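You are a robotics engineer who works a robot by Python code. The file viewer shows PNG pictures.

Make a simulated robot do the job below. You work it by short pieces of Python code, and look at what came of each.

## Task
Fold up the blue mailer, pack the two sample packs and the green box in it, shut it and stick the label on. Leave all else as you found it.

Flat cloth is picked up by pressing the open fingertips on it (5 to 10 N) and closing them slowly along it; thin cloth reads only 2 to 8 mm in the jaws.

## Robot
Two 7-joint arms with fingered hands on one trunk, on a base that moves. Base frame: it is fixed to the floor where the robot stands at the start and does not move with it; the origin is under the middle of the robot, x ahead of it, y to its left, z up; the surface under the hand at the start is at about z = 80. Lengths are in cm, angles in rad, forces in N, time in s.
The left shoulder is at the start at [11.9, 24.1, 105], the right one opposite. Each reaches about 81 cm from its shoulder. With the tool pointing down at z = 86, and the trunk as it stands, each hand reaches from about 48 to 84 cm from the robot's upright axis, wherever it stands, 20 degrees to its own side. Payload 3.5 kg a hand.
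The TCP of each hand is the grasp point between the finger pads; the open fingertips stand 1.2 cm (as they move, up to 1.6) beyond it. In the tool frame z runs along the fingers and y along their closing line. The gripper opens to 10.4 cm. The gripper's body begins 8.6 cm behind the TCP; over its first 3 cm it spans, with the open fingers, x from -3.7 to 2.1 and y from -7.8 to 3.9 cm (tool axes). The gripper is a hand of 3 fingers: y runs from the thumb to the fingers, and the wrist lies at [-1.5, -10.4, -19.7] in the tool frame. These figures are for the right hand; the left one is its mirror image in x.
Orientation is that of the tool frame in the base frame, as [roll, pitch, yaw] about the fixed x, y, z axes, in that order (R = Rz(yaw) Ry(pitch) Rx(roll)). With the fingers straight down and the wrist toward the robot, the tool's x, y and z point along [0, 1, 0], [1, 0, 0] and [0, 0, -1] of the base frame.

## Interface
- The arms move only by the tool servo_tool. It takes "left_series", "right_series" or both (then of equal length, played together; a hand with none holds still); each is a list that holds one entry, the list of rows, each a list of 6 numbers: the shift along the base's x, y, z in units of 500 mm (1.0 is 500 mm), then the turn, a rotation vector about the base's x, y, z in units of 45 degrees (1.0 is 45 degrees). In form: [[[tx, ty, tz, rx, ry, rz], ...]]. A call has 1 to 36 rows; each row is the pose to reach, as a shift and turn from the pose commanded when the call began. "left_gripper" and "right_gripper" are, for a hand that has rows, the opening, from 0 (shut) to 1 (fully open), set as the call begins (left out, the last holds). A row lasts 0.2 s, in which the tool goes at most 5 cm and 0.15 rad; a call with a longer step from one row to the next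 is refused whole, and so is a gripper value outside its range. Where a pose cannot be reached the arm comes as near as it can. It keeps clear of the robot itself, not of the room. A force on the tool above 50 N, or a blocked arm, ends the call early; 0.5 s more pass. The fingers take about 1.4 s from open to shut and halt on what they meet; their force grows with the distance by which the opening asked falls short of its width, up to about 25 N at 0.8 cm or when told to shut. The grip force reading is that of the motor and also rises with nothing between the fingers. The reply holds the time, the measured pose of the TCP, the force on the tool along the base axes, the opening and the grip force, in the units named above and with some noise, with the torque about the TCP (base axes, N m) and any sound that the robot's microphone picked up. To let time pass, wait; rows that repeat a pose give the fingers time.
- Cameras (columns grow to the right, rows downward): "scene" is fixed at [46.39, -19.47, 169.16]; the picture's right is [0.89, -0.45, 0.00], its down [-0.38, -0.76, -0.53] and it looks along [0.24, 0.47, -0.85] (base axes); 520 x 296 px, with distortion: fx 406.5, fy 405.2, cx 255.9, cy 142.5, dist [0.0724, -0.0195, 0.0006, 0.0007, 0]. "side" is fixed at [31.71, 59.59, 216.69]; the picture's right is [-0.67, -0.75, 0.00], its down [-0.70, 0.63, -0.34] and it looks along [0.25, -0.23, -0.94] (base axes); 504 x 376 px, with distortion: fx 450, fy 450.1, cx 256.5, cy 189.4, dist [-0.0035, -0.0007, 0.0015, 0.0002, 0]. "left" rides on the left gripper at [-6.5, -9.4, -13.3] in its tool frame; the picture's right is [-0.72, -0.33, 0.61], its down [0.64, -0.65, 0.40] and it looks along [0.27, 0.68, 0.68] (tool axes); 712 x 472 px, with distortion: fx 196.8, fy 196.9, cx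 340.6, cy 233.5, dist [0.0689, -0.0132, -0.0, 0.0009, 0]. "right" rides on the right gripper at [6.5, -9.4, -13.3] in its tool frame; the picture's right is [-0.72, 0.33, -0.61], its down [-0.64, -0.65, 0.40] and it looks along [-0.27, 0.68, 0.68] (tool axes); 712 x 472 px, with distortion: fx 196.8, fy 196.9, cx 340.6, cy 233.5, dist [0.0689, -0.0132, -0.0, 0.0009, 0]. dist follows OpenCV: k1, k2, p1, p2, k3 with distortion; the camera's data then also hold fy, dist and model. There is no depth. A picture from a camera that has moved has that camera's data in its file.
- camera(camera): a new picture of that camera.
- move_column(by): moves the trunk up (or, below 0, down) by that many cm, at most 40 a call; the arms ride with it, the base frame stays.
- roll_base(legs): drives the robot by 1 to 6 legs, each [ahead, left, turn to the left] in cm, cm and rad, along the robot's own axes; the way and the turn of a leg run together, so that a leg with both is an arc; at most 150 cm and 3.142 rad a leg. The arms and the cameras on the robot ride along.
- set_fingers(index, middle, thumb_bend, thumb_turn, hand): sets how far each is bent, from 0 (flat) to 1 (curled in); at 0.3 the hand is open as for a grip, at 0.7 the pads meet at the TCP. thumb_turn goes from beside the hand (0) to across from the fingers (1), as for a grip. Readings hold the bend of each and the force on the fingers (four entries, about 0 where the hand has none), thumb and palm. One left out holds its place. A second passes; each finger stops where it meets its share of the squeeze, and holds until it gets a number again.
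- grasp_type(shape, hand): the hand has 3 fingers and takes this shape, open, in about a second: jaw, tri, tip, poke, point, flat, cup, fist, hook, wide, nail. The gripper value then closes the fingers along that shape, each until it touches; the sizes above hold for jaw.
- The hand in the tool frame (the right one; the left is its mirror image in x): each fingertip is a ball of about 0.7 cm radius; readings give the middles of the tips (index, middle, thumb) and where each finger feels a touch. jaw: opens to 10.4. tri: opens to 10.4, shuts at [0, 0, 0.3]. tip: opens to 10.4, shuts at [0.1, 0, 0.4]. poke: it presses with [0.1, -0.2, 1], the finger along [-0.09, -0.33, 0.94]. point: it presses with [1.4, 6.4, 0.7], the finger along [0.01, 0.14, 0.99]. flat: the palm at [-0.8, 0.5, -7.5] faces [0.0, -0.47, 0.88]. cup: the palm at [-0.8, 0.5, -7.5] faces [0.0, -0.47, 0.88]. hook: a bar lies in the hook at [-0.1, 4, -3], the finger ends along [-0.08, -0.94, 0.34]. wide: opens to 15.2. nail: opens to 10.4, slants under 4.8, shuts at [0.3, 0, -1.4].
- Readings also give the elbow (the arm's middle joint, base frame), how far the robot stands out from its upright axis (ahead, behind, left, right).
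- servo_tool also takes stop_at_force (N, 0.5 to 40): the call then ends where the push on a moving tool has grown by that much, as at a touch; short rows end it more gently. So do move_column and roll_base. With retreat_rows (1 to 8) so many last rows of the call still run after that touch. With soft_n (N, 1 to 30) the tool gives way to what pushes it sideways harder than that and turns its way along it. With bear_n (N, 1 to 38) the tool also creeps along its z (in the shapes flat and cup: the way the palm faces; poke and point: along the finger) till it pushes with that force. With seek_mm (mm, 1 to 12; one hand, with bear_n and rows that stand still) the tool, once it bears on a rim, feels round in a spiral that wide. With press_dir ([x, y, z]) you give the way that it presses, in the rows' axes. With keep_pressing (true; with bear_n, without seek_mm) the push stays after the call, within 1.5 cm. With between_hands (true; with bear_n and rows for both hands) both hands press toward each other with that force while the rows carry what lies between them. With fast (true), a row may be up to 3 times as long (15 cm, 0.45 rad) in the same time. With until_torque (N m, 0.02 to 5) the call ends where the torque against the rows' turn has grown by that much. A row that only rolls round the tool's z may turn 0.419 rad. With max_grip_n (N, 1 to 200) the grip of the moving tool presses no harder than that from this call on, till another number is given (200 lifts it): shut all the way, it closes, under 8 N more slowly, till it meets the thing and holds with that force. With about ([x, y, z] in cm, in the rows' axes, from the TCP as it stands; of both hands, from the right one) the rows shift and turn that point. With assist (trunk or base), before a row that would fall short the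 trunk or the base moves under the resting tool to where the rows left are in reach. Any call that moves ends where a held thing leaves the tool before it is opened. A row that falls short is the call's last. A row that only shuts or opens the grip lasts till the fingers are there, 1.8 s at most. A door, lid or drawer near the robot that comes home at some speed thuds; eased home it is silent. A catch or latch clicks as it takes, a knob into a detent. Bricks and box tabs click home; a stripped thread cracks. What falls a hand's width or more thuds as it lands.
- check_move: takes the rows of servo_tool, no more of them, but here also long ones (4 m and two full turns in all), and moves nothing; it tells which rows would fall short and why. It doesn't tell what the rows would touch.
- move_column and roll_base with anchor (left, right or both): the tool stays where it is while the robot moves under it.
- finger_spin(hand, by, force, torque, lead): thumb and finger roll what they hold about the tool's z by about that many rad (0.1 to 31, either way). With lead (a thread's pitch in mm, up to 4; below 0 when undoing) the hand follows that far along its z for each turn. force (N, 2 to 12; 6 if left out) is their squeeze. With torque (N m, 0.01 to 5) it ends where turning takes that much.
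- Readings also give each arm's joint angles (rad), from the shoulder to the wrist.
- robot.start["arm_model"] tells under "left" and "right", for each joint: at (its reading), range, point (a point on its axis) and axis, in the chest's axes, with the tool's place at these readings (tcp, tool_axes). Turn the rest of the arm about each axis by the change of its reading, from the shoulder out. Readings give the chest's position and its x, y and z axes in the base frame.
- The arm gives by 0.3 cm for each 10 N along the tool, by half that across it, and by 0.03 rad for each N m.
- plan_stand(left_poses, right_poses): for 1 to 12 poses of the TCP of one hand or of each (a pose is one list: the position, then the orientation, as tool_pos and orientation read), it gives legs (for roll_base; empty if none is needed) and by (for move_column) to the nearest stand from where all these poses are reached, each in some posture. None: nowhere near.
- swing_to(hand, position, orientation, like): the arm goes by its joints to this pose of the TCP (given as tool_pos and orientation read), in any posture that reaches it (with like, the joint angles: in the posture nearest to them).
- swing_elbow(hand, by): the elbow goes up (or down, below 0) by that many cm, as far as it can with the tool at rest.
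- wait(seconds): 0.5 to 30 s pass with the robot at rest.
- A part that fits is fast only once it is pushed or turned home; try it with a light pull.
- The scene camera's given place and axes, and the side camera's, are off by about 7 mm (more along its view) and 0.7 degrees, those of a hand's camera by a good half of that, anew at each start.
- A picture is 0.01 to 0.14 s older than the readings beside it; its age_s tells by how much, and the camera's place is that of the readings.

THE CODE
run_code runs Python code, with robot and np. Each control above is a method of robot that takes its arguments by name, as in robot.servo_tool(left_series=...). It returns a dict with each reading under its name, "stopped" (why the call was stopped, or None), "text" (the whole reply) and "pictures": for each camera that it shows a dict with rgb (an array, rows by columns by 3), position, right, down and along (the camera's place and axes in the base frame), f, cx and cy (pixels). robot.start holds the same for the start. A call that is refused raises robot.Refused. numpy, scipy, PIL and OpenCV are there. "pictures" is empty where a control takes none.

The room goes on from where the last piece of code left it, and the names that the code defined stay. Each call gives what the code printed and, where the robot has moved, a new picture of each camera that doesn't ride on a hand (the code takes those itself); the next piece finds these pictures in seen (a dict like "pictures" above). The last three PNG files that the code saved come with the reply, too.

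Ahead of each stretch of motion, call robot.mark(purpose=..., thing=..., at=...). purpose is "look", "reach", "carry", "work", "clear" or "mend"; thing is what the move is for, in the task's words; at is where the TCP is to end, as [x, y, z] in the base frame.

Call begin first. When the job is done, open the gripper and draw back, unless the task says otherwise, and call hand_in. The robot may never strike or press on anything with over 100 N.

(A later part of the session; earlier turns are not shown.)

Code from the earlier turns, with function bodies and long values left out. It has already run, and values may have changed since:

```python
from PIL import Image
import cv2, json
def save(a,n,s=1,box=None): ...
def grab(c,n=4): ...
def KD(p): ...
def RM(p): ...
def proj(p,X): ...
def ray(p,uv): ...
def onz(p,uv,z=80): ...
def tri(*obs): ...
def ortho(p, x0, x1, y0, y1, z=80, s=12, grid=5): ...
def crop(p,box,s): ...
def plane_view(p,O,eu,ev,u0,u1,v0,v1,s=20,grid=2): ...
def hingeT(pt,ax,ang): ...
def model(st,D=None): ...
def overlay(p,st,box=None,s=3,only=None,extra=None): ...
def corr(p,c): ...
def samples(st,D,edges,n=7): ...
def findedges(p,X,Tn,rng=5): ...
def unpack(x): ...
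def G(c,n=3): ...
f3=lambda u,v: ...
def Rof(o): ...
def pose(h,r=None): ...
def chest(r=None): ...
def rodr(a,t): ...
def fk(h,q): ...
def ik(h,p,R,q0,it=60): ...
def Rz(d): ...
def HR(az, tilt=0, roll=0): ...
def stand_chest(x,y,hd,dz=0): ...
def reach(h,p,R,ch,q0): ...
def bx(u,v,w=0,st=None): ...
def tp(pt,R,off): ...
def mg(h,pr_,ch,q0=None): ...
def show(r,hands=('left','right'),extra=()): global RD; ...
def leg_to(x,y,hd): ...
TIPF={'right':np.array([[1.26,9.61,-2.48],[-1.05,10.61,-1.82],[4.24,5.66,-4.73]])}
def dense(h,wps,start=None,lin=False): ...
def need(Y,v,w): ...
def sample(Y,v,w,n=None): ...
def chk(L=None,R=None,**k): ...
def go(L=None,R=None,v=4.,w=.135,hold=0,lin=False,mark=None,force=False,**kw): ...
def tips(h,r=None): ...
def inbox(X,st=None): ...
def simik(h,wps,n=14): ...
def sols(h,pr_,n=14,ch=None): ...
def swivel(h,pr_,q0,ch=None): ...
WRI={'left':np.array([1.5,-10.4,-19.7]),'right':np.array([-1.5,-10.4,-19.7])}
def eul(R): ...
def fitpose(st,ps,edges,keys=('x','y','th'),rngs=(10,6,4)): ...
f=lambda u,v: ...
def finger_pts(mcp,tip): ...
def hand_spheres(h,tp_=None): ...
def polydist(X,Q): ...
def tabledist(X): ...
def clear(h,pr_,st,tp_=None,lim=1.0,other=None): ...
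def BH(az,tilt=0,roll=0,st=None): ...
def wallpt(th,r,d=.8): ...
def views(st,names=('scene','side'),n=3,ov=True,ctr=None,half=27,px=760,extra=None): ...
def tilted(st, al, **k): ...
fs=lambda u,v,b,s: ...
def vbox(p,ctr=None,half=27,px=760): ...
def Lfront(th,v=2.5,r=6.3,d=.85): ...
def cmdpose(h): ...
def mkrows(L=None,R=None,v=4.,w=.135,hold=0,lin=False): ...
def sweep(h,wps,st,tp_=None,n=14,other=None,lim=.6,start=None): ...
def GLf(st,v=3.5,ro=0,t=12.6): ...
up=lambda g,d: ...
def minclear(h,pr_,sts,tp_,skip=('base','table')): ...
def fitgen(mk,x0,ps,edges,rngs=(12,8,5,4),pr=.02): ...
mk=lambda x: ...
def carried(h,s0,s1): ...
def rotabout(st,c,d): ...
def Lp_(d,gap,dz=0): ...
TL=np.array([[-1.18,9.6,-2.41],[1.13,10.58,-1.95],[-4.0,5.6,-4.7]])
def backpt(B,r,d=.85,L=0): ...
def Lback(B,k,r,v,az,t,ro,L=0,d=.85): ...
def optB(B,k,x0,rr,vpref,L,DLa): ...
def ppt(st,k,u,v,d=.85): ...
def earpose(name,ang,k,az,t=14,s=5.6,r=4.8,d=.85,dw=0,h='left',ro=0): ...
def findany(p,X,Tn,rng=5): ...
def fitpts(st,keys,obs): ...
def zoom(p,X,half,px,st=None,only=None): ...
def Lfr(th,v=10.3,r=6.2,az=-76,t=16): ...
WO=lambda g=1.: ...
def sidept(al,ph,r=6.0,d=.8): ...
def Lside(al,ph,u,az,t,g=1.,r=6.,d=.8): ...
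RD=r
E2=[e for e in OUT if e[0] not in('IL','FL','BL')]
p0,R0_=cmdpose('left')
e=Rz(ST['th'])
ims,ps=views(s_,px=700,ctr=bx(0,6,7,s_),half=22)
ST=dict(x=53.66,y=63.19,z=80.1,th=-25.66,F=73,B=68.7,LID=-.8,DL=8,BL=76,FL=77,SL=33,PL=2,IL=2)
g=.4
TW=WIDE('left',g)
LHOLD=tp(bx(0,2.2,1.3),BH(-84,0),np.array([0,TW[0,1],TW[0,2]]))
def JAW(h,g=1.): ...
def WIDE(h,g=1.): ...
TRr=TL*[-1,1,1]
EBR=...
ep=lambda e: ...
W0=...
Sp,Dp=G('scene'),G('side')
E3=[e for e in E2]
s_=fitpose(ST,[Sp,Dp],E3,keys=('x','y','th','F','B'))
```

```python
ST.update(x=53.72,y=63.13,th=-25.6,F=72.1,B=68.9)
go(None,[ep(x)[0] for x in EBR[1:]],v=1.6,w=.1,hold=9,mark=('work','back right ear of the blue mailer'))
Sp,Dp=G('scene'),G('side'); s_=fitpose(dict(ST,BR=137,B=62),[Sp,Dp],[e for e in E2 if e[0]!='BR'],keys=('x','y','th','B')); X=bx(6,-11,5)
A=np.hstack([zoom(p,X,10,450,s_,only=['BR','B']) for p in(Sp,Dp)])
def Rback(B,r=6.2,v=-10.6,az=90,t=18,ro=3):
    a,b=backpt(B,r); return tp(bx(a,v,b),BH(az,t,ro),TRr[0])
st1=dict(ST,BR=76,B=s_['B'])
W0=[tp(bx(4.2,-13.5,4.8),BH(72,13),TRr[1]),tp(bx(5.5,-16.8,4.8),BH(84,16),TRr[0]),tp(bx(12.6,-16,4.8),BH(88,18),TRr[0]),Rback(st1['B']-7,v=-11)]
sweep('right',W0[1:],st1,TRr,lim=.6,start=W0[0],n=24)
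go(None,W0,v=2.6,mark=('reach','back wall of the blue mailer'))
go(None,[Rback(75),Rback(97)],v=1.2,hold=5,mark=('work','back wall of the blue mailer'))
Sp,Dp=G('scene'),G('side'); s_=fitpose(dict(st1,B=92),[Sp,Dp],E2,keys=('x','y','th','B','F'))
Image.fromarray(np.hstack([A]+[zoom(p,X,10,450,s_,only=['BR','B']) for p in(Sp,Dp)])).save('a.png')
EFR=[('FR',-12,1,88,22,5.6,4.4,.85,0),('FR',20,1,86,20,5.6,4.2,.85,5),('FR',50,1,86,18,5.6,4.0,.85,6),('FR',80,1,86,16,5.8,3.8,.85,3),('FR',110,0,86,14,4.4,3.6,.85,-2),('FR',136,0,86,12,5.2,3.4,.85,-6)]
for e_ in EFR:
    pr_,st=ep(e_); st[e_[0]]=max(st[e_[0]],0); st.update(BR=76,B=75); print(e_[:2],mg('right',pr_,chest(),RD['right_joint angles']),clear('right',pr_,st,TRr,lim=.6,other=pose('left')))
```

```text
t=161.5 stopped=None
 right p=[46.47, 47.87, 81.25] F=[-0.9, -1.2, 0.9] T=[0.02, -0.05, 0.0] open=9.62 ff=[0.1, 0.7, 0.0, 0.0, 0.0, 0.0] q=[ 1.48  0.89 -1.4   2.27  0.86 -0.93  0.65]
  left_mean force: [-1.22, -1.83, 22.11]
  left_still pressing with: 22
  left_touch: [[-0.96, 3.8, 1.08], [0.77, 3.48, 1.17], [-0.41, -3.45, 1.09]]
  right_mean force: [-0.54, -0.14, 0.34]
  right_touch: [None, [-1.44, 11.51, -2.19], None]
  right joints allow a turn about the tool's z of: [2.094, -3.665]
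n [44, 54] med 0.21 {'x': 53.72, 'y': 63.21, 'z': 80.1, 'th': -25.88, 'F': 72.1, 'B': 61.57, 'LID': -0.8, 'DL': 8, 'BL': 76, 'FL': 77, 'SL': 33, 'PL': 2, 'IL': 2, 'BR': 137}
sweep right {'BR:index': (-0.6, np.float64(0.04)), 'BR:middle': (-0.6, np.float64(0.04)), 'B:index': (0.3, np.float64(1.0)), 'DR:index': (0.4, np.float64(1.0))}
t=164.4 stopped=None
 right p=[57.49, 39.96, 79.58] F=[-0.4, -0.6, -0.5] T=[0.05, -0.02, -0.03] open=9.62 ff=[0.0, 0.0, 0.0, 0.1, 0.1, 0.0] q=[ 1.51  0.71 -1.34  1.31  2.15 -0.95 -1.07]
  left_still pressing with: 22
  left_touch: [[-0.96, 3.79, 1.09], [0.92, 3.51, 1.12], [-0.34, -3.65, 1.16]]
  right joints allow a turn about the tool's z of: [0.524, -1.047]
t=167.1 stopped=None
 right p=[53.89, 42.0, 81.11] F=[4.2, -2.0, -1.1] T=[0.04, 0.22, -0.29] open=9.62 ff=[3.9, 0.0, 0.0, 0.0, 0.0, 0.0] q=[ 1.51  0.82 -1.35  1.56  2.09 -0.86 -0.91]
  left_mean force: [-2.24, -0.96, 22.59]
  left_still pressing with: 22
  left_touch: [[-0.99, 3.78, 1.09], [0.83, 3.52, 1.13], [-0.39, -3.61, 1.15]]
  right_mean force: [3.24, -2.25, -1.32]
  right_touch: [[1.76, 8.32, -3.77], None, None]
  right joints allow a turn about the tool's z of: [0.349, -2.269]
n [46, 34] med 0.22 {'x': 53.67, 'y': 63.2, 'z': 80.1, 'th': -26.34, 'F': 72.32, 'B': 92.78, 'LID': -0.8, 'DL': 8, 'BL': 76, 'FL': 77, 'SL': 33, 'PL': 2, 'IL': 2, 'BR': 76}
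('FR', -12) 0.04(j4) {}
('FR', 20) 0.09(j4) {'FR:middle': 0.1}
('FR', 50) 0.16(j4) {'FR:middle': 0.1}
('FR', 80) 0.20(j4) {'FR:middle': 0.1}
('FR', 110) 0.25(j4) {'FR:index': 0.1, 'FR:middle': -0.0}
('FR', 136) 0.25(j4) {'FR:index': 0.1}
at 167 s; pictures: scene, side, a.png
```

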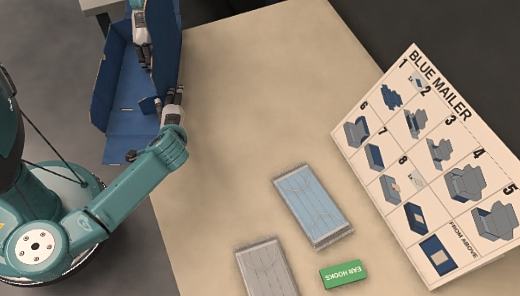

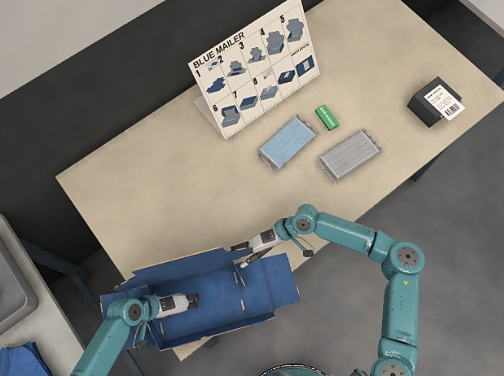

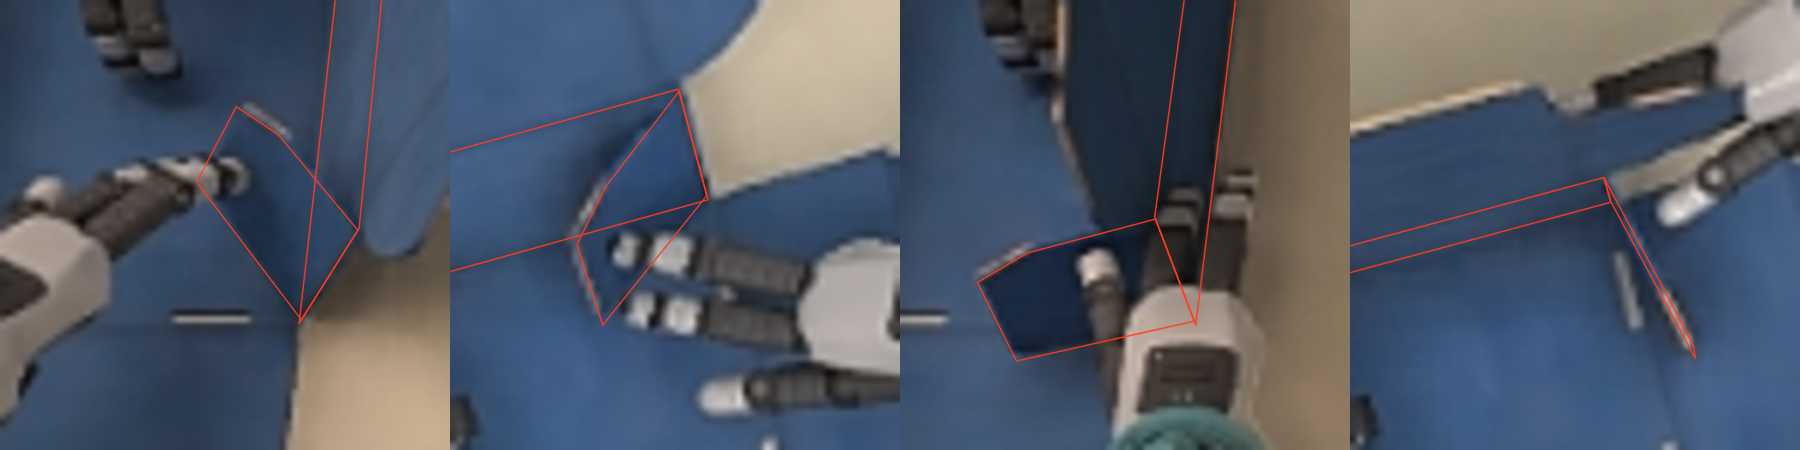

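```python
ST.update(x=53.7,y=63.17,th=-26.0,B=75,BR=76); st1=dict(ST)
EFR[0]=('FR',-13,1,90,30,5.6,4.6,.85,0); EFR[1]=('FR',20,1,88,25,5.6,4.2,.85,5)
W0=[Rback(72,v=-11.8),tp(bx(11,-17.2,5.3),BH(88,18),TRr[0]),tp(bx(0,-21.5,5.5),BH(89,24),TRr[1]),tp(bx(-9.5,-22.8,4.8),BH(90,30),TRr[1]),tp(bx(-12,-21,4.3),BH(90,30),TRr[1]),ep(EFR[0])[0]]
sweep('right',W0[1:],st1,TRr,lim=.6,start=W0[0],n=30); print([mg('right',x,chest(),RD['right_joint angles']) for x in W0[2:]])
go(None,W0,v=3,mark=('reach','front right ear of the blue mailer'))
go(None,[ep(x)[0] for x in EFR[1:]],v=1.6,w=.1,hold=9,mark=('work','front right ear of the blue mailer'))
Sp,Dp=G('scene'),G('side'); s_=fitpose(dict(ST,FR=137,F=66),[Sp,Dp],[e for e in E2 if e[0] not in('BR','FR')],keys=('x','y','th','B','F')); X=bx(-5,-11,5)
A=np.hstack([zoom(p,X,10,450,s_,only=['FR','F']) for p in(Sp,Dp)])
def Rfr(th,v=-10.4,r=6.2,az=86,t=26):
    a,b=wallpt(th,r,.85); return tp(bx(-8.21+a,v,b),BH(az,t),TRr[1])
st1=dict(ST,FR=76,F=s_['F'])
W0=[tp(bx(-4.6,-13,4.8),BH(86,16),TRr[0]),tp(bx(-6,-16.5,4.9),BH(87,22),TRr[1]),tp(bx(-12.3,-15.5,4.9),BH(88,29),TRr[1]),Rfr(st1['F']-8,v=-11.2,t=29)]
sweep('right',W0[1:],st1,TRr,lim=.6,start=W0[0],n=24)
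go(None,W0,v=2.6,mark=('reach','front wall of the blue mailer'))
go(None,[Rfr(78),Rfr(97)],v=1.2,hold=5,mark=('work','front wall of the blue mailer'))
Sp,Dp=G('scene'),G('side'); s_=fitpose(dict(st1,F=92),[Sp,Dp],E2,keys=('x','y','th','B','F'))
Image.fromarray(np.hstack([A]+[zoom(p,X,10,450,s_,only=['FR','F']) for p in(Sp,Dp)])).save('a.png')
```

```text
sweep right {}
['0.46(j4)', '0.16(j5)', '0.14(j4)', '0.13(j4)']
t=170.7 stopped=None
 right p=[30.63, 45.62, 76.6] F=[0.6, 0.2, 0.4] T=[-0.01, -0.04, 0.02] open=9.62 ff=[0.0, 0.0, 0.1, 0.1, 0.0, 0.1] q=[ 0.92  1.43 -1.33  2.38  2.33 -0.29 -1.49]
  left_still pressing with: 22
  left_touch: [[-1.09, 3.77, 1.11], [0.77, 3.52, 1.02], [-0.44, -3.65, 1.13]]
  right joints allow a turn about the tool's z of: [0.175, -2.967]
t=175.3 stopped=None
 right p=[41.12, 49.03, 80.44] F=[0.3, 0.0, -0.3] T=[0.02, 0.02, -0.06] open=0.00 ff=[0.6, 0.0, 0.1, 0.1, 0.0, 0.1] q=[ 1.5   1.   -1.46  2.27  1.34 -0.69 -0.04]
  left_mean force: [-1.85, -1.1, 22.32]
  left_still pressing with: 22
  left_touch: [[-1.02, 3.8, 1.04], [0.75, 3.49, 1.17], [-0.46, -3.59, 1.1]]
  right_mean force: [0.15, -0.6, 0.31]
  right_touch: [[1.75, 10.47, -2.45], None, None]
  right joints allow a turn about the tool's z of: [0.698, -3.491]
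n [39, 54] med 0.17 {'x': 53.71, 'y': 63.24, 'z': 80.1, 'th': -26.41, 'F': 70.54, 'B': 76.41, 'LID': -0.8, 'DL': 8, 'BL': 76, 'FL': 77, 'SL': 33, 'PL': 2, 'IL': 2, 'BR': 76, 'FR': 137}
sweep right {'FR:index': (-0.5, np.float64(0.04)), 'FR:middle': (-0.8, np.float64(0.04))}
t=177.9 stopped=None
 right p=[33.39, 51.75, 78.26] F=[-0.1, 0.2, 0.1] T=[-0.01, 0.01, 0.02] open=9.60 ff=[0.0, 0.0, 0.1, 0.0, 0.0, 0.0] q=[ 1.04  1.21 -1.39  2.48  0.96 -0.29 -0.03]
  left_still pressing with: 22
  left_touch: [[-0.96, 3.73, 1.08], [0.86, 3.51, 1.04], [-0.38, -3.58, 1.08]]
  right joints allow a turn about the tool's z of: [0.0, 0.0]
t=180.6 stopped=None
 right p=[36.36, 50.67, 79.99] F=[-2.9, 0.9, 1.6] T=[0.02, -0.28, 0.26] open=9.60 ff=[0.1, 3.3, 0.0, 0.0, 0.1, 0.1] q=[ 1.19  1.17 -1.38  2.43  1.19 -0.38 -0.13]
  left_mean force: [-1.31, -1.29, 21.82]
  left_still pressing with: 22
  left_touch: [[-1.05, 3.89, 1.07], [0.74, 3.51, 1.14], [-0.35, -3.62, 1.14]]
  right_mean force: [-2.88, 1.04, -0.17]
  right_touch: [None, [-1.7, 9.37, -3.32], None]
  right joints allow a turn about the tool's z of: [0.0, 0.0]
n [42, 57] med 0.2 {'x': 53.74, 'y': 63.22, 'z': 80.1, 'th': -26.34, 'F': 93.11, 'B': 76.38, 'LID': -0.8, 'DL': 8, 'BL': 76, 'FL': 77, 'SL': 33, 'PL': 2, 'IL': 2, 'BR': 76, 'FR': 76}
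at 181 s; pictures: scene, side, a.png
```

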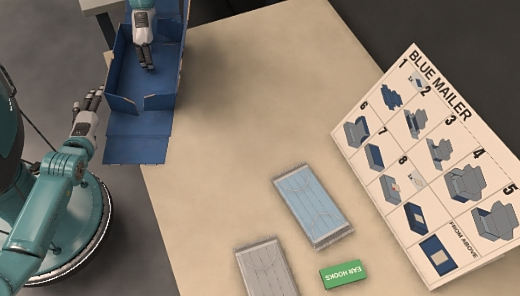

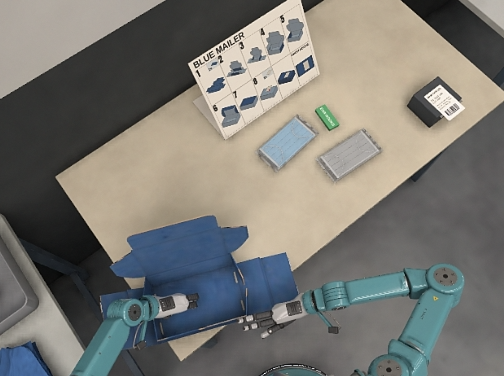

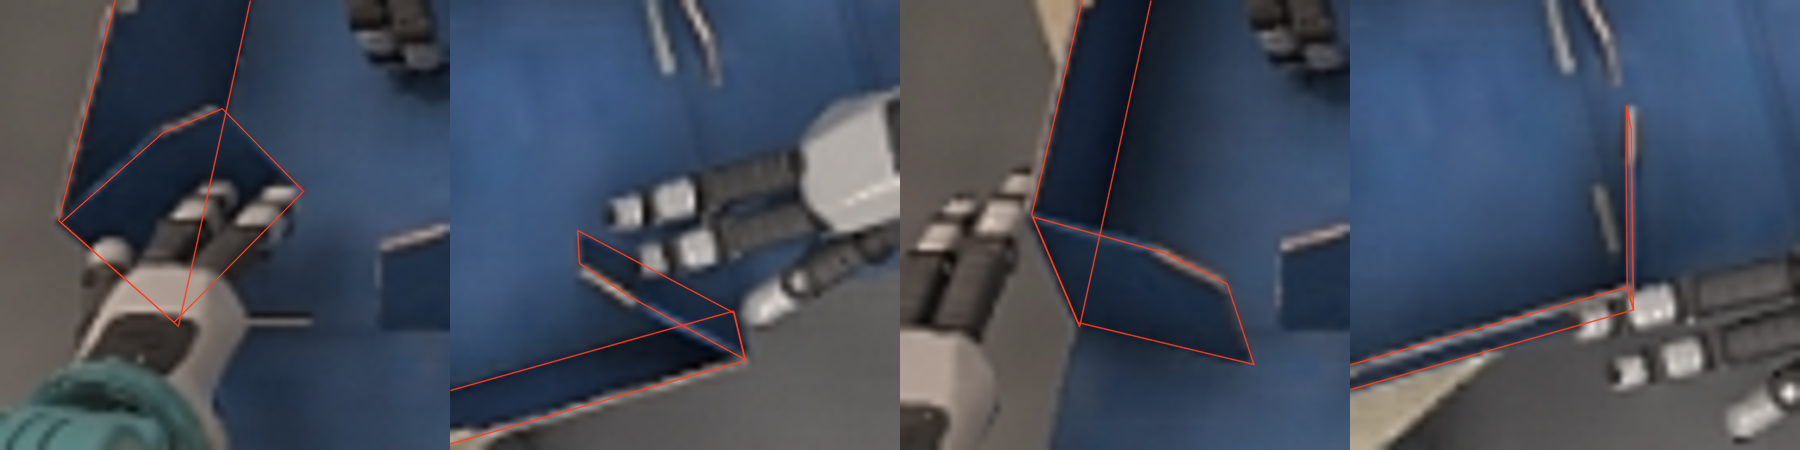

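```python
ST.update(x=53.74,y=63.22,th=-26.3,F=80,B=76.4,FR=76)
def fing2d(g):
    y=.7+7.7*g; A=np.array([np.interp(y,[.7,5.9,8.4],v) for v in([9,33,52],[-22,16,35],[-52,-3,16])]); P=[np.array([2.7,-8.2])]
    for L,a in zip((4.77,2.5,2.15),np.radians(A)): P.append(P[-1]+L*np.array([np.sin(a),np.cos(a)]))
    P=np.array(P); P+=np.linspace(0,1,4)[:,None]*(WIDE('right',g)[0,1:]-P[-1]); return P
def hand2d(Vt,ht,t,g):
    # returns points in (V,h): V outward; tool y points inward at tilt 0
    t=np.radians(t); ey=np.array([-np.cos(t),np.sin(t)]); ez=np.array([-np.sin(t),-np.cos(t)]); th=WIDE('right',g)[2,1:]
    f=lambda P:np.array([Vt,ht])+(np.atleast_2d(P)-th)@np.array([ey,ez])
    P=fing2d(g); pts=np.vstack([np.linspace(P[i],P[i+1],8) for i in range(3)]); rad=np.linspace(1.0,.72,len(pts))
    palm=np.array([[2,-9],[-.6,-10.7],[-2.3,-9.5]]); thb=np.linspace([-2.3,-9.5],th,8)
    return f(pts),rad,f(palm),f(thb)
def inner2d(ph,al=90):
    a=np.radians(al);p=np.radians(ph); e=lambda t:np.array([np.cos(t),np.sin(t)]); C=np.array([12.9,0])+7.6*e(a)+.65*e(a+p/2); return C,e(a+p)
def solve2d(x,ph0):
    F,rad,palm,thb=hand2d(*x); F=np.vstack([F,palm]);rad=np.r_[rad,1.85,1.85,1.6]
    for ph in np.arange(ph0,185,1.):
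        C,e=inner2d(ph); s=np.clip((F-C)@e,0,7.73); Q=C+s[:,None]*e; d=np.linalg.norm(F-Q,axis=1)-rad-.075
        if d.min()>0: break
    i=d.argmin(); n=(Q[i]-F[i]);n/=np.linalg.norm(n); nn=np.array([-e[1],e[0]])
    return ph,i,s[i],d[i],np.degrees(np.arccos(np.clip(n@nn,-1,1))),F[23]
def thumbpose(Vt,ht,t,g,u=0,h='right',st=None):
    sv=-1 if h=='right' else 1; return tp(bx(u,sv*Vt,ht,st),BH(-sv*90,t,0,st),WIDE(h,g)[2])
SEQ=[(13.7,6.5,76,.78),(13.7,4.6,72,.78),(13.7,4.2,60,.78),(13.7,4.2,50,.78),(13.7,4.2,42,.70),(13.7,4.2,34,.60),(13.7,4.2,26,.50),(13.7,4.0,15,.40),(13.7,3.4,6,.32),(13.7,2.8,0,.22),(13.7,2.4,0,.12),(13.7,2.2,0,.06)]
ph=4; img=np.full((700,900,3),255,np.uint8); px=lambda P:tuple((np.array([(P[0]+1)*30,640-P[1]*30])).astype(int))
for j in range(len(SEQ)):
    for w in(np.linspace(0,1,5)[1:] if j else [1]):
        x=np.array(SEQ[max(j-1,0)])*(1-w)+np.array(SEQ[j])*w; ph,i,s,d,ang,tip=solve2d(x,ph)
    pr_=thumbpose(*SEQ[j]); print(SEQ[j],'phi',ph,'seg',i,'r %.1f gap %.2f off-normal %.0f'%(s,d,ang),tip,mg('right',pr_,chest(),RD['right_joint angles']),clear('right',pr_,dict(ST,SR=90,PR=ph/2,IR=ph/2,FR=90,BR=90),WIDE('right',SEQ[j][3]),lim=-.1,other=pose('left')))
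    col=tuple(int(c) for c in cv2.applyColorMap(np.uint8([[j*21]]),cv2.COLORMAP_JET)[0,0]); F,rad,palm,thb=hand2d(*SEQ[j]); C,e=inner2d(ph)
    for P in(F,thb,np.vstack([F[:1],palm])): cv2.polylines(img,[np.array([px(p) for p in P])],False,col,1,cv2.LINE_AA)
    cv2.circle(img,px(F[-1]),22,col,1,cv2.LINE_AA); cv2.line(img,px(C),px(C+7.73*e),col,3,cv2.LINE_AA)
cv2.line(img,px((12.9,0)),px((12.9,7.6)),(0,0,0),3);cv2.line(img,px((0,0)),px((12.9,0)),(0,0,0),3); Image.fromarray(img).save('a.png')
```

```text
(13.7, 6.5, 76, 0.78) phi 4.0 seg 18 r 7.7 gap 3.08 off-normal 94 [10.32 19.56] 0.61(j4) {}
(13.7, 4.6, 72, 0.78) phi 4.0 seg 12 r 7.7 gap 1.02 off-normal 80 [ 9.42 17.39] 0.63(j4) {}
(13.7, 4.2, 60, 0.78) phi 4.0 seg 5 r 7.7 gap 0.01 off-normal 74 [ 6.85 15.82] 0.57(j4) {'IR:index': -0.3}
(13.7, 4.2, 50, 0.78) phi 19.0 seg 5 r 7.7 gap 0.00 off-normal 66 [ 4.94 14.46] 0.53(j4) {'IR:index': -0.3}
(13.7, 4.2, 42, 0.7) phi 46.0 seg 13 r 7.7 gap 0.02 off-normal 82 [ 4.51 12.31] 0.52(j4) {'IR:index': -0.2}
(13.7, 4.2, 34, 0.6) phi 81.0 seg 23 r 7.7 gap 0.00 off-normal 16 [ 4.75 10.1 ] 0.51(j4) {}
(13.7, 4.2, 26, 0.5) phi 96.0 seg 23 r 7.0 gap 0.02 off-normal 0 [5.4  8.12] 0.52(j4) {}
(13.7, 4.0, 15, 0.4) phi 117.0 seg 23 r 6.3 gap 0.10 off-normal 0 [6.29 5.86] 0.55(j4) {}
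(13.7, 3.4, 6, 0.32) phi 136.0 seg 23 r 6.3 gap 0.08 off-normal 0 [7.31 3.95] 0.60(j4) {'SR:thumb': -0.3, 'PR:thumb': -0.3}
(13.7, 2.8, 0, 0.22) phi 154.0 seg 23 r 6.1 gap 0.07 off-normal 0 [8.83 2.68] 0.62(j4) {'SR:thumb': -0.4, 'PR:thumb': -0.3}
(13.7, 2.4, 0, 0.12) phi 169.0 seg 23 r 5.6 gap 0.02 off-normal 0 [10.37  2.28] 0.61(j4) {'SR:thumb': -0.1, 'PR:thumb': -0.1}
(13.7, 2.2, 0, 0.06) phi 179.0 seg 23 r 5.5 gap 0.06 off-normal 0 [11.3   2.08] 0.60(j4) {}
at 181 s; pictures: a.png
```

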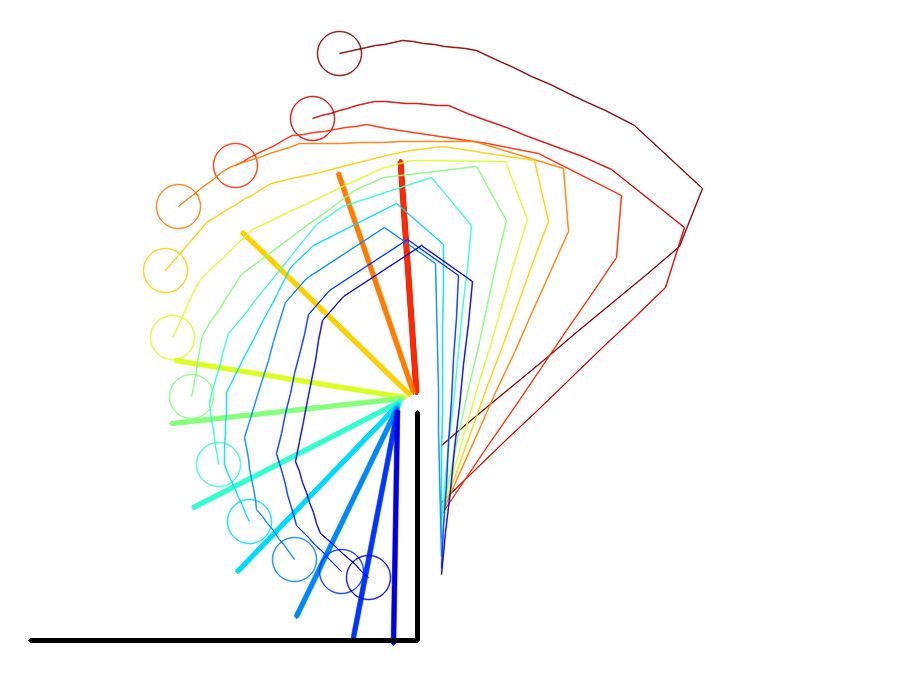

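```python
gof=lambda y:(y-.7)/7.7
def ASY(h,yf,yt):
    t=WIDE(h,gof(yf)); t[2]=WIDE(h,gof(yt))[2]; return t
def hand2d(Vt,ht,t,yf,yt):
    t=np.radians(t); ey=np.array([-np.cos(t),np.sin(t)]); ez=np.array([-np.sin(t),-np.cos(t)]); th=ASY('right',yf,yt)[2,1:]
    f=lambda P:np.array([Vt,ht])+(np.atleast_2d(P)-th)@np.array([ey,ez])
    P=fing2d(gof(yf)); pts=np.vstack([np.linspace(P[i],P[i+1],24) for i in range(3)]); rad=np.linspace(1.0,.72,len(pts))
    return f(pts),rad,f(np.array([[2,-9],[-.6,-10.7],[-2.3,-9.5]])),f(np.linspace([-2.3,-9.5],th,8))
def solve2d(x,ph0):
    F,rad,palm,thb=hand2d(*x); F=np.vstack([F,palm]);rad=np.r_[rad,1.85,1.85,1.6]
    for ph in np.arange(ph0,185,.5):
        C,e=inner2d(ph); s=np.clip((F-C)@e,0,7.73); Q=C+s[:,None]*e; d=np.linalg.norm(F-Q,axis=1)-rad-.075
        if d.min()>0: break
    i=d.argmin(); n=(Q[i]-F[i]);n/=np.linalg.norm(n); nn=np.array([-e[1],e[0]])
    return ph,i,s[i],d[i],np.degrees(np.arctan2(-n@e,n@nn)),F[71]
def thumbpose(Vt,ht,t,yf,yt,u=0,h='right',st=None):
    sv=-1 if h=='right' else 1; return tp(bx(u,sv*Vt,ht,st),BH(-sv*90,t,0,st),ASY(h,yf,yt)[2])
def run2d(SEQ,sub=2):
    ph=4; img=np.full((620,800,3),255,np.uint8); px=lambda P:tuple((np.array([(P[0]+0)*28,600-P[1]*28])).astype(int))
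    for j in range(len(SEQ)):
        for k,w in enumerate(np.linspace(0,1,4*sub+1)[1:] if j else [1]):
            x=np.array(SEQ[max(j-1,0)])*(1-w)+np.array(SEQ[j])*w; ph,i,s,d,ga,tip=solve2d(x,ph)
            if k%4==3 or not j:
                p=np.radians(ph); mb=[(s+7.9*np.cos(p)-np.tan(np.radians(min(ga+f,85)))*7.9*np.sin(p))/s for f in(0,19)]
                print(x,'phi',ph,'seg %.1f r %.1f gap %.2f gamma %.0f Mb/Mphi %.1f %.1f'%(i/24,s,d,ga,*mb),tip)
        col=tuple(int(c) for c in cv2.applyColorMap(np.uint8([[j*255//len(SEQ)]]),cv2.COLORMAP_JET)[0,0]); F,rad,palm,thb=hand2d(*SEQ[j]); C,e=inner2d(ph)
        for P in(F,thb,np.vstack([F[:1],palm])): cv2.polylines(img,[np.array([px(p) for p in P])],False,col,1,cv2.LINE_AA)
        cv2.circle(img,px(F[-1]),20,col,1,cv2.LINE_AA); cv2.line(img,px(C),px(C+7.73*e),col,3,cv2.LINE_AA)
    cv2.line(img,px((12.9,0)),px((12.9,7.6)),(0,0,0),3);cv2.line(img,px((0,0)),px((12.9,0)),(0,0,0),3); Image.fromarray(img).save('a.png')
SEQ=[(13.7,7,76,8.4,4),(13.7,5.2,68,8.4,4),(13.7,3.8,62,8.4,4),(13.7,2.6,56,8.4,4),(13.7,1.8,51,8.4,4),(13.7,3.2,36,6,4),(13.7,3.6,20,4,4),(13.7,3.6,10,3.2,3.2),(13.7,3,4,2.4,2.4),(13.7,2.6,2,1.6,1.6),(13.7,2.4,0,1.1,1.1)]
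run2d(SEQ)
```

```text
[13.7  7.  76.   8.4  4. ] phi 4.0 seg 2.8 r 7.7 gap 2.69 gamma 82 Mb/Mphi 1.5 1.2 [12.14 19.47]
[13.7  6.1 72.   8.4  4. ] phi 4.0 seg 2.5 r 7.7 gap 1.68 gamma 85 Mb/Mphi 1.2 1.2 [11.27 18.43]
[13.7  5.2 68.   8.4  4. ] phi 4.0 seg 2.1 r 7.7 gap 0.71 gamma 90 Mb/Mphi 1.2 1.2 [10.42 17.33]
[13.7  4.5 65.   8.4  4. ] phi 11.0 seg 2.3 r 7.7 gap 0.00 gamma 88 Mb/Mphi -0.2 -0.2 [ 9.79 16.45]
[13.7  3.8 62.   8.4  4. ] phi 31.5 seg 3.0 r 7.7 gap 0.06 gamma 24 Mb/Mphi 1.6 1.4 [ 9.17 15.52]
[13.7  3.2 59.   8.4  4. ] phi 39.0 seg 3.0 r 7.6 gap 0.06 gamma 0 Mb/Mphi 1.8 1.6 [ 8.56 14.67]
[13.7  2.6 56.   8.4  4. ] phi 46.5 seg 3.0 r 7.2 gap 0.04 gamma 0 Mb/Mphi 1.8 1.5 [ 7.97 13.79]
[13.7  2.2 53.5  8.4  4. ] phi 52.5 seg 3.0 r 7.1 gap 0.00 gamma -0 Mb/Mphi 1.7 1.4 [ 7.48 13.12]
[13.7  1.8 51.   8.4  4. ] phi 59.0 seg 3.0 r 7.0 gap 0.00 gamma -0 Mb/Mphi 1.6 1.2 [ 7.01 12.44]
[13.7  2.5 43.5  7.2  4. ] phi 75.5 seg 3.0 r 7.0 gap 0.01 gamma 0 Mb/Mphi 1.3 0.9 [ 5.89 10.66]
[13.7  3.2 36.   6.   4. ] phi 88.5 seg 3.0 r 7.0 gap 0.03 gamma 0 Mb/Mphi 1.0 0.6 [5.51 9.08]
[13.7  3.4 28.   5.   4. ] phi 101.0 seg 3.0 r 6.7 gap 0.05 gamma -0 Mb/Mphi 0.8 0.4 [5.63 7.56]
[13.7  3.6 20.   4.   4. ] phi 112.5 seg 3.0 r 6.5 gap 0.03 gamma -0 Mb/Mphi 0.5 0.1 [6.07 6.25]
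[13.7  3.6 15.   3.6  3.6] phi 121.5 seg 3.0 r 6.2 gap 0.01 gamma 0 Mb/Mphi 0.3 -0.0 [6.64 5.37]
[13.7  3.6 10.   3.2  3.2] phi 131.0 seg 3.0 r 5.9 gap 0.03 gamma 0 Mb/Mphi 0.1 -0.2 [7.3  4.61]
[13.7  3.3  7.   2.8  2.8] phi 141.0 seg 3.0 r 5.7 gap 0.02 gamma 0 Mb/Mphi -0.1 -0.4 [8.05 3.87]
[13.7  3.   4.   2.4  2.4] phi 151.0 seg 3.0 r 5.6 gap 0.02 gamma -0 Mb/Mphi -0.2 -0.5 [8.82 3.22]
[13.7  2.8  3.   2.   2. ] phi 160.0 seg 3.0 r 5.4 gap 0.04 gamma 0 Mb/Mphi -0.4 -0.5 [9.62 2.89]
[13.7  2.6  2.   1.6  1.6] phi 169.0 seg 3.0 r 5.3 gap 0.04 gamma -0 Mb/Mphi -0.5 -0.6 [10.42  2.59]
[13.7   2.5   1.    1.35  1.35] phi 174.5 seg 3.0 r 5.3 gap 0.03 gamma -0 Mb/Mphi -0.5 -0.5 [10.92  2.43]
[13.7  2.4  0.   1.1  1.1] phi 180.0 seg 3.0 r 5.3 gap 0.04 gamma -0 Mb/Mphi -0.5 -0.5 [11.42  2.28]
at 181 s; pictures: a.png
```

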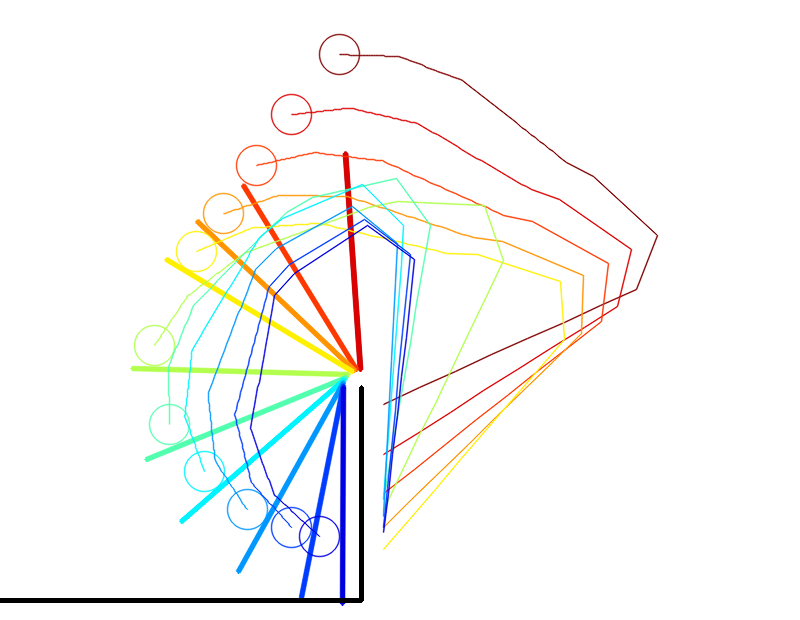

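```python
SEQ=[(13.7,6.8,68,8.4,4),(13.7,5.4,60,8.4,4),(13.7,4.4,53,8.4,4),(13.7,3.2,47,8.4,4),(13.7,1.9,43,8.4,4),(13.7,2.4,33,6,4),(13.7,3.3,19,4,4)]
run2d(SEQ)
print()
run2d([(13.7,5.2,70,6.6,6.6),(13.7,4.,62,6.6,6.6),(13.7,3,55,6.6,6.6),(13.7,2.,50,6.6,6.6),(13.7,1.3,46,6.6,6.6),(13.7,1.8,38,5.5,5.5),(13.7,2.6,28,4.6,4.6)])
```

```text
[13.7  6.8 68.   8.4  4. ] phi 4.0 seg 1.7 r 7.7 gap 2.25 gamma 71 Mb/Mphi 1.8 1.2 [10.42 18.93]
[13.7  6.1 64.   8.4  4. ] phi 4.0 seg 1.5 r 7.7 gap 1.33 gamma 74 Mb/Mphi 1.8 1.2 [ 9.58 17.97]
[13.7  5.4 60.   8.4  4. ] phi 4.0 seg 1.3 r 7.7 gap 0.43 gamma 79 Mb/Mphi 1.6 1.2 [ 8.76 16.96]
[13.7  4.9 56.5  8.4  4. ] phi 12.0 seg 1.5 r 7.7 gap 0.01 gamma 77 Mb/Mphi 1.1 -0.4 [ 8.06 16.14]
[13.7  4.4 53.   8.4  4. ] phi 29.5 seg 2.3 r 7.7 gap 0.00 gamma 78 Mb/Mphi -0.5 -3.9 [ 7.39 15.27]
[13.7  3.8 50.   8.4  4. ] phi 46.0 seg 3.0 r 7.7 gap 0.00 gamma 63 Mb/Mphi 0.3 -3.4 [ 6.83 14.33]
[13.7  3.2 47.   8.4  4. ] phi 55.5 seg 3.0 r 7.7 gap 0.00 gamma 30 Mb/Mphi 1.1 0.6 [ 6.29 13.35]
[13.7   2.55 45.    8.4   4.  ] phi 63.0 seg 3.0 r 7.7 gap 0.02 gamma 8 Mb/Mphi 1.3 1.0 [ 5.94 12.44]
[13.7  1.9 43.   8.4  4. ] phi 70.0 seg 3.0 r 7.7 gap 0.01 gamma -0 Mb/Mphi 1.4 1.0 [ 5.6  11.51]
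[13.7   2.15 38.    7.2   4.  ] phi 85.0 seg 3.0 r 7.4 gap 0.00 gamma -0 Mb/Mphi 1.1 0.7 [5.14 9.52]
[13.7  2.4 33.   6.   4. ] phi 98.0 seg 3.0 r 7.2 gap 0.02 gamma -0 Mb/Mphi 0.8 0.5 [5.21 7.84]
[13.7   2.85 26.    5.    4.  ] phi 107.0 seg 3.0 r 7.0 gap 0.02 gamma -0 Mb/Mphi 0.7 0.3 [5.49 6.73]
[13.7  3.3 19.   4.   4. ] phi 115.5 seg 3.0 r 6.6 gap 0.01 gamma -0 Mb/Mphi 0.5 0.1 [6.02 5.82]

[13.7  5.2 70.   6.6  6.6] phi 4.0 seg 1.4 r 7.7 gap 1.38 gamma 82 Mb/Mphi 1.5 1.2 [ 9.05 17.64]
[13.7  4.6 66.   6.6  6.6] phi 4.0 seg 1.1 r 7.7 gap 0.68 gamma 86 Mb/Mphi 1.2 1.2 [ 8.19 16.68]
[13.7  4.  62.   6.6  6.6] phi 8.0 seg 0.9 r 7.7 gap 0.00 gamma 72 Mb/Mphi 1.6 0.4 [ 7.36 15.67]
[13.7  3.5 58.5  6.6  6.6] phi 29.0 seg 1.8 r 7.7 gap 0.00 gamma 71 Mb/Mphi 0.5 -3.8 [ 6.66 14.76]
[13.7  3.  55.   6.6  6.6] phi 47.0 seg 2.7 r 7.7 gap 0.01 gamma 76 Mb/Mphi -1.3 -6.8 [ 5.98 13.81]
[13.7  2.5 52.5  6.6  6.6] phi 57.0 seg 2.9 r 7.7 gap 0.01 gamma 65 Mb/Mphi -0.3 -6.9 [ 5.52 12.96]
[13.7  2.  50.   6.6  6.6] phi 64.5 seg 2.9 r 7.7 gap 0.00 gamma 58 Mb/Mphi -0.0 -2.6 [ 5.07 12.1 ]
[13.7   1.65 48.    6.6   6.6 ] phi 69.5 seg 2.9 r 7.7 gap 0.02 gamma 57 Mb/Mphi -0.1 -2.6 [ 4.72 11.44]
[13.7  1.3 46.   6.6  6.6] phi 73.5 seg 2.8 r 7.7 gap 0.01 gamma 55 Mb/Mphi -0.1 -2.1 [ 4.39 10.77]
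[13.7   1.55 42.    6.05  6.05] phi 84.5 seg 3.0 r 7.7 gap 0.02 gamma 20 Mb/Mphi 0.7 0.3 [4.57 9.61]
[13.7  1.8 38.   5.5  5.5] phi 92.5 seg 3.0 r 7.5 gap 0.01 gamma -0 Mb/Mphi 1.0 0.6 [4.89 8.53]
[13.7   2.2  33.    5.05  5.05] phi 99.5 seg 3.0 r 7.3 gap 0.04 gamma 0 Mb/Mphi 0.8 0.5 [5.1  7.64]
[13.7  2.6 28.   4.6  4.6] phi 106.0 seg 3.0 r 7.0 gap 0.02 gamma 0 Mb/Mphi 0.7 0.3 [5.45 6.85]
at 181 s; pictures: a.png
```

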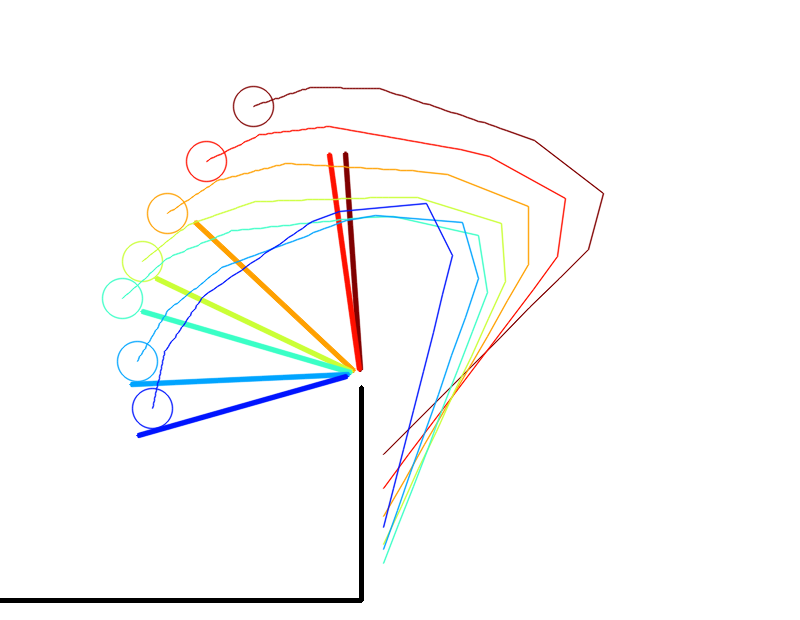

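```python
PRE=thumbpose(31.2,-1.8,78,8.4,4,u=-4.3)
W0=[Rfr(70,v=-11.5,t=29),tp(bx(-11.5,-21,9),BH(90,48),TRr[1]),(PRE[0]+[0,0,2.2],BH(90,72)),PRE]
sweep('right',W0[1:],ST,TRr,lim=1.2,start=W0[0],n=24); print(clear('right',PRE,ST,WIDE('right'),lim=2),[mg('right',x,chest(),RD['right_joint angles']) for x in W0])
def Rlift(al,ph,u,t,r=5.4):
    V,h=sidept(al,ph,r); return thumbpose(V,h,t,8.4,4,u=u),dict(ST,SR=max(al,0),PR=ph/2,IR=ph/2)
PS=[(-5,0,-4.3,78),(8,8,-3.5,78),(25,15,-1.5,78),(45,18,0,77),(65,18,0,75),(84,18,0,72)]
for x in PS:
    pr_,st=Rlift(*x); print(x,mg('right',pr_,chest(),RD['right_joint angles']),clear('right',pr_,st,ASY('right',8.4,4),lim=1))
chk(None,W0)
```

```text
sweep right {}
{} ['0.02(j4)', '0.24(j4)', '0.55(j6)', '0.48(j6)']
(-5, 0, -4.3, 78) 0.57(j5) {'IR:thumb': -0.2}
(8, 8, -3.5, 78) 0.58(j5) {'IR:thumb': -0.4}
(25, 15, -1.5, 78) 0.62(j4) {'IR:thumb': -0.0}
(45, 18, 0, 77) 0.57(j4) {'IR:thumb': -0.0}
(65, 18, 0, 75) 0.51(j4) {'IR:thumb': -0.0}
(84, 18, 0, 72) 0.50(j4) {'IR:thumb': -0.0}
10 rows: every row is in reach
right fingertips at the last pose, as now bent (base frame): [[35.1, 37.9, 92.2], [37.3, 37.5, 93.3], [31.1, 36.5, 88.9]]
at 181 s; pictures: scene, side
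```

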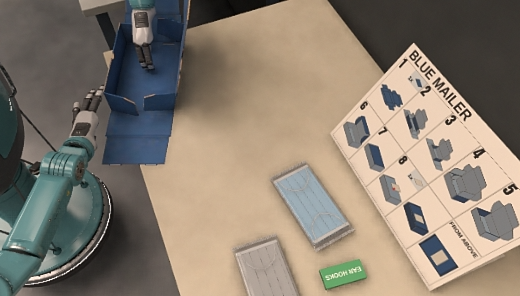

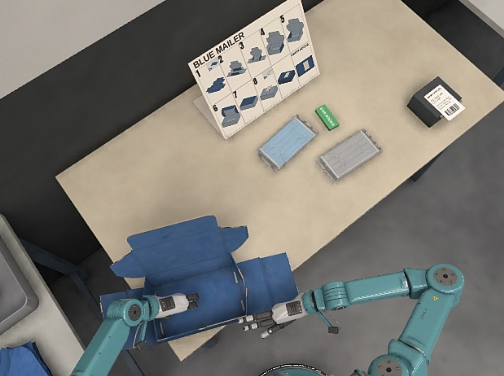

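```python
PRE=thumbpose(31.8,-1.8,78,8.4,4,u=-4.3); W0[-2:]=[(PRE[0]+[0,0,2.2],BH(90,72)),PRE]
go(None,W0,v=3.5,mark=('reach','right side wall of the blue mailer'))
r=robot.grasp_type(shape='wide',hand='right'); r=robot.set_fingers(thumb_bend=.45,hand='right'); RD=r
print(r['right_fingertips'],r['right_bend'],inbox(tips('right')))
Sp,Dp=G('scene'),G('side'); s_=fitpose(ST,[Sp,Dp],E2,keys=('x','y','th','B','F','SR')); Rp=G('right')
print(robot.wait.__doc__) if False else None
ims,ps=views(s_,px=600,ctr=bx(0,-10,4),half=22); Image.fromarray(np.hstack(ims+[cv2.resize(overlay(Rp,s_,(100,0,572,472),s=1.5),(600,600))])).save('a.png')
```

```text
t=183.8 stopped=None
 right p=[35.87, 37.18, 82.32] F=[0.1, -0.4, -0.7] T=[-0.03, 0.0, -0.02] open=9.60 ff=[0.0, 0.1, 0.0, 0.0, 0.0, 0.0] q=[ 1.46  1.19 -2.14  1.69  0.62  1.44  0.38]
  left_still pressing with: 22
  left_touch: [[-1.05, 3.83, 1.12], [0.79, 3.47, 1.15], [-0.38, -3.63, 1.06]]
  right joints allow a turn about the tool's z of: [1.92, -4.014]
[[0.64, 8.17, -1.43], [-1.17, 8.34, -1.3], [-1.26, -4.89, 0.18]] [0.14, 0.16, 0.33, 1.0] [[ -5.12 -30.93  10.51]
 [ -3.31 -30.76  10.64]
 [ -3.25 -32.1   -2.6 ]]
n [39, 60] med 0.24 {'x': 53.57, 'y': 63.2, 'z': 80.1, 'th': -25.96, 'F': 79.89, 'B': 75.92, 'LID': -0.8, 'DL': 8, 'BL': 76, 'FL': 77, 'SL': 33, 'PL': 2, 'IL': 2, 'BR': 76, 'FR': 76, 'SR': 0.71}
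at 186 s; pictures: scene, side, a.png
```

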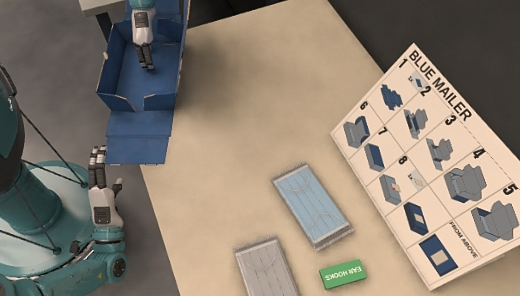

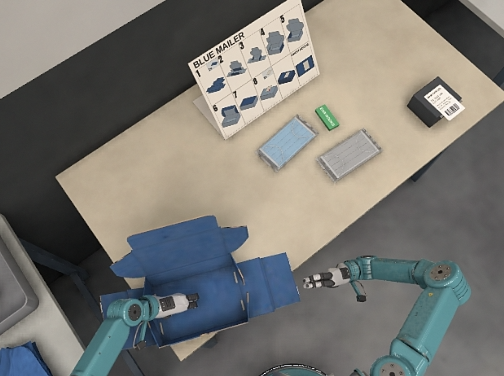

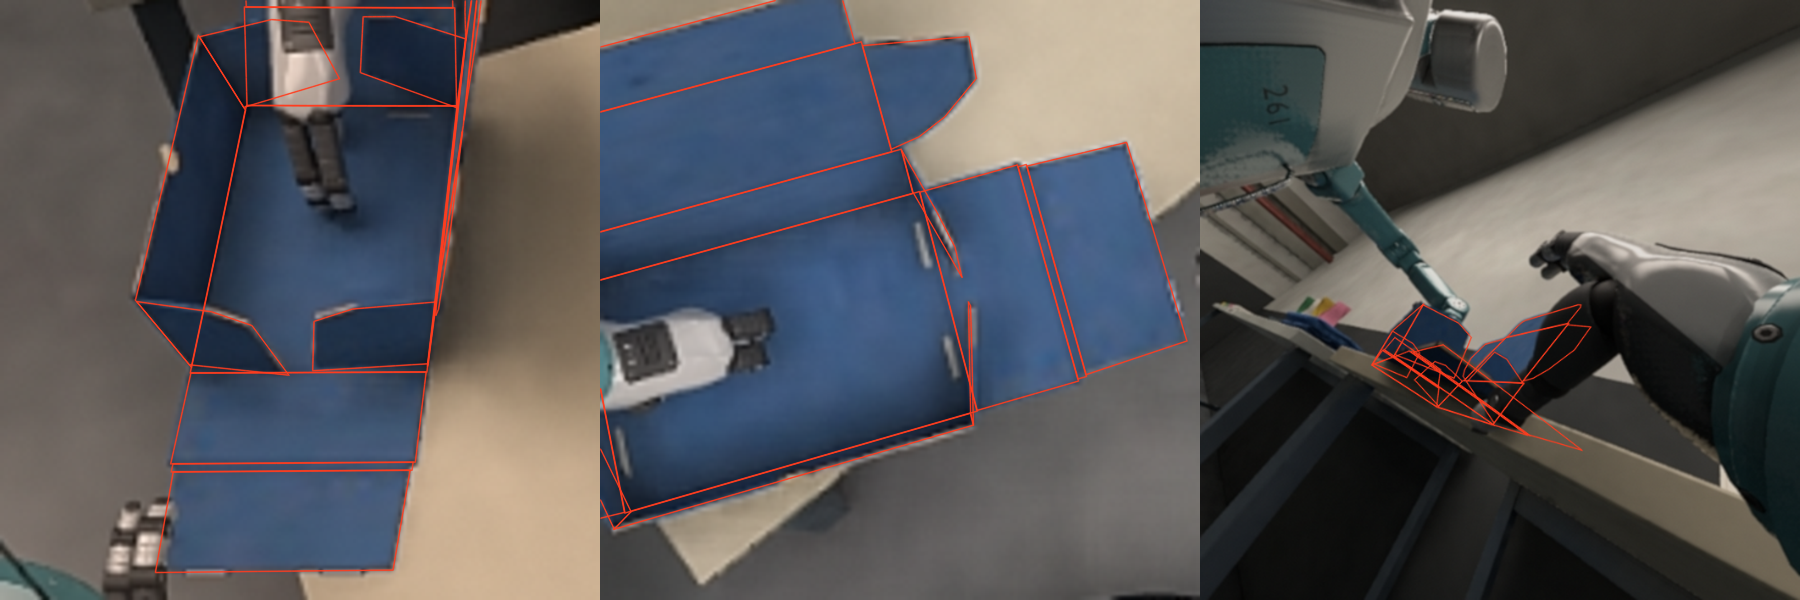

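```python
o=robot.check_move(right_series=[[[0]*6]]); T_=np.array([v for k,v in o.items() if 'fingertips' in k][0]); p,R=pose('right'); print((T_-p)@R)
r=robot.wait(seconds=.5); RD=r; print(r['right_fingertips'],r['right_bend'],r['right_opening'])
```

```text
[[ 0.43  8.19 -1.29]
 [-1.22  8.3  -1.28]
 [-1.3  -4.86  0.32]]
[[0.64, 8.17, -1.43], [-1.17, 8.34, -1.3], [-1.07, -5.29, 0.14]] [0.14, 0.16, 0.33, 1.0] 12.19
at 187 s; pictures: scene, side
```

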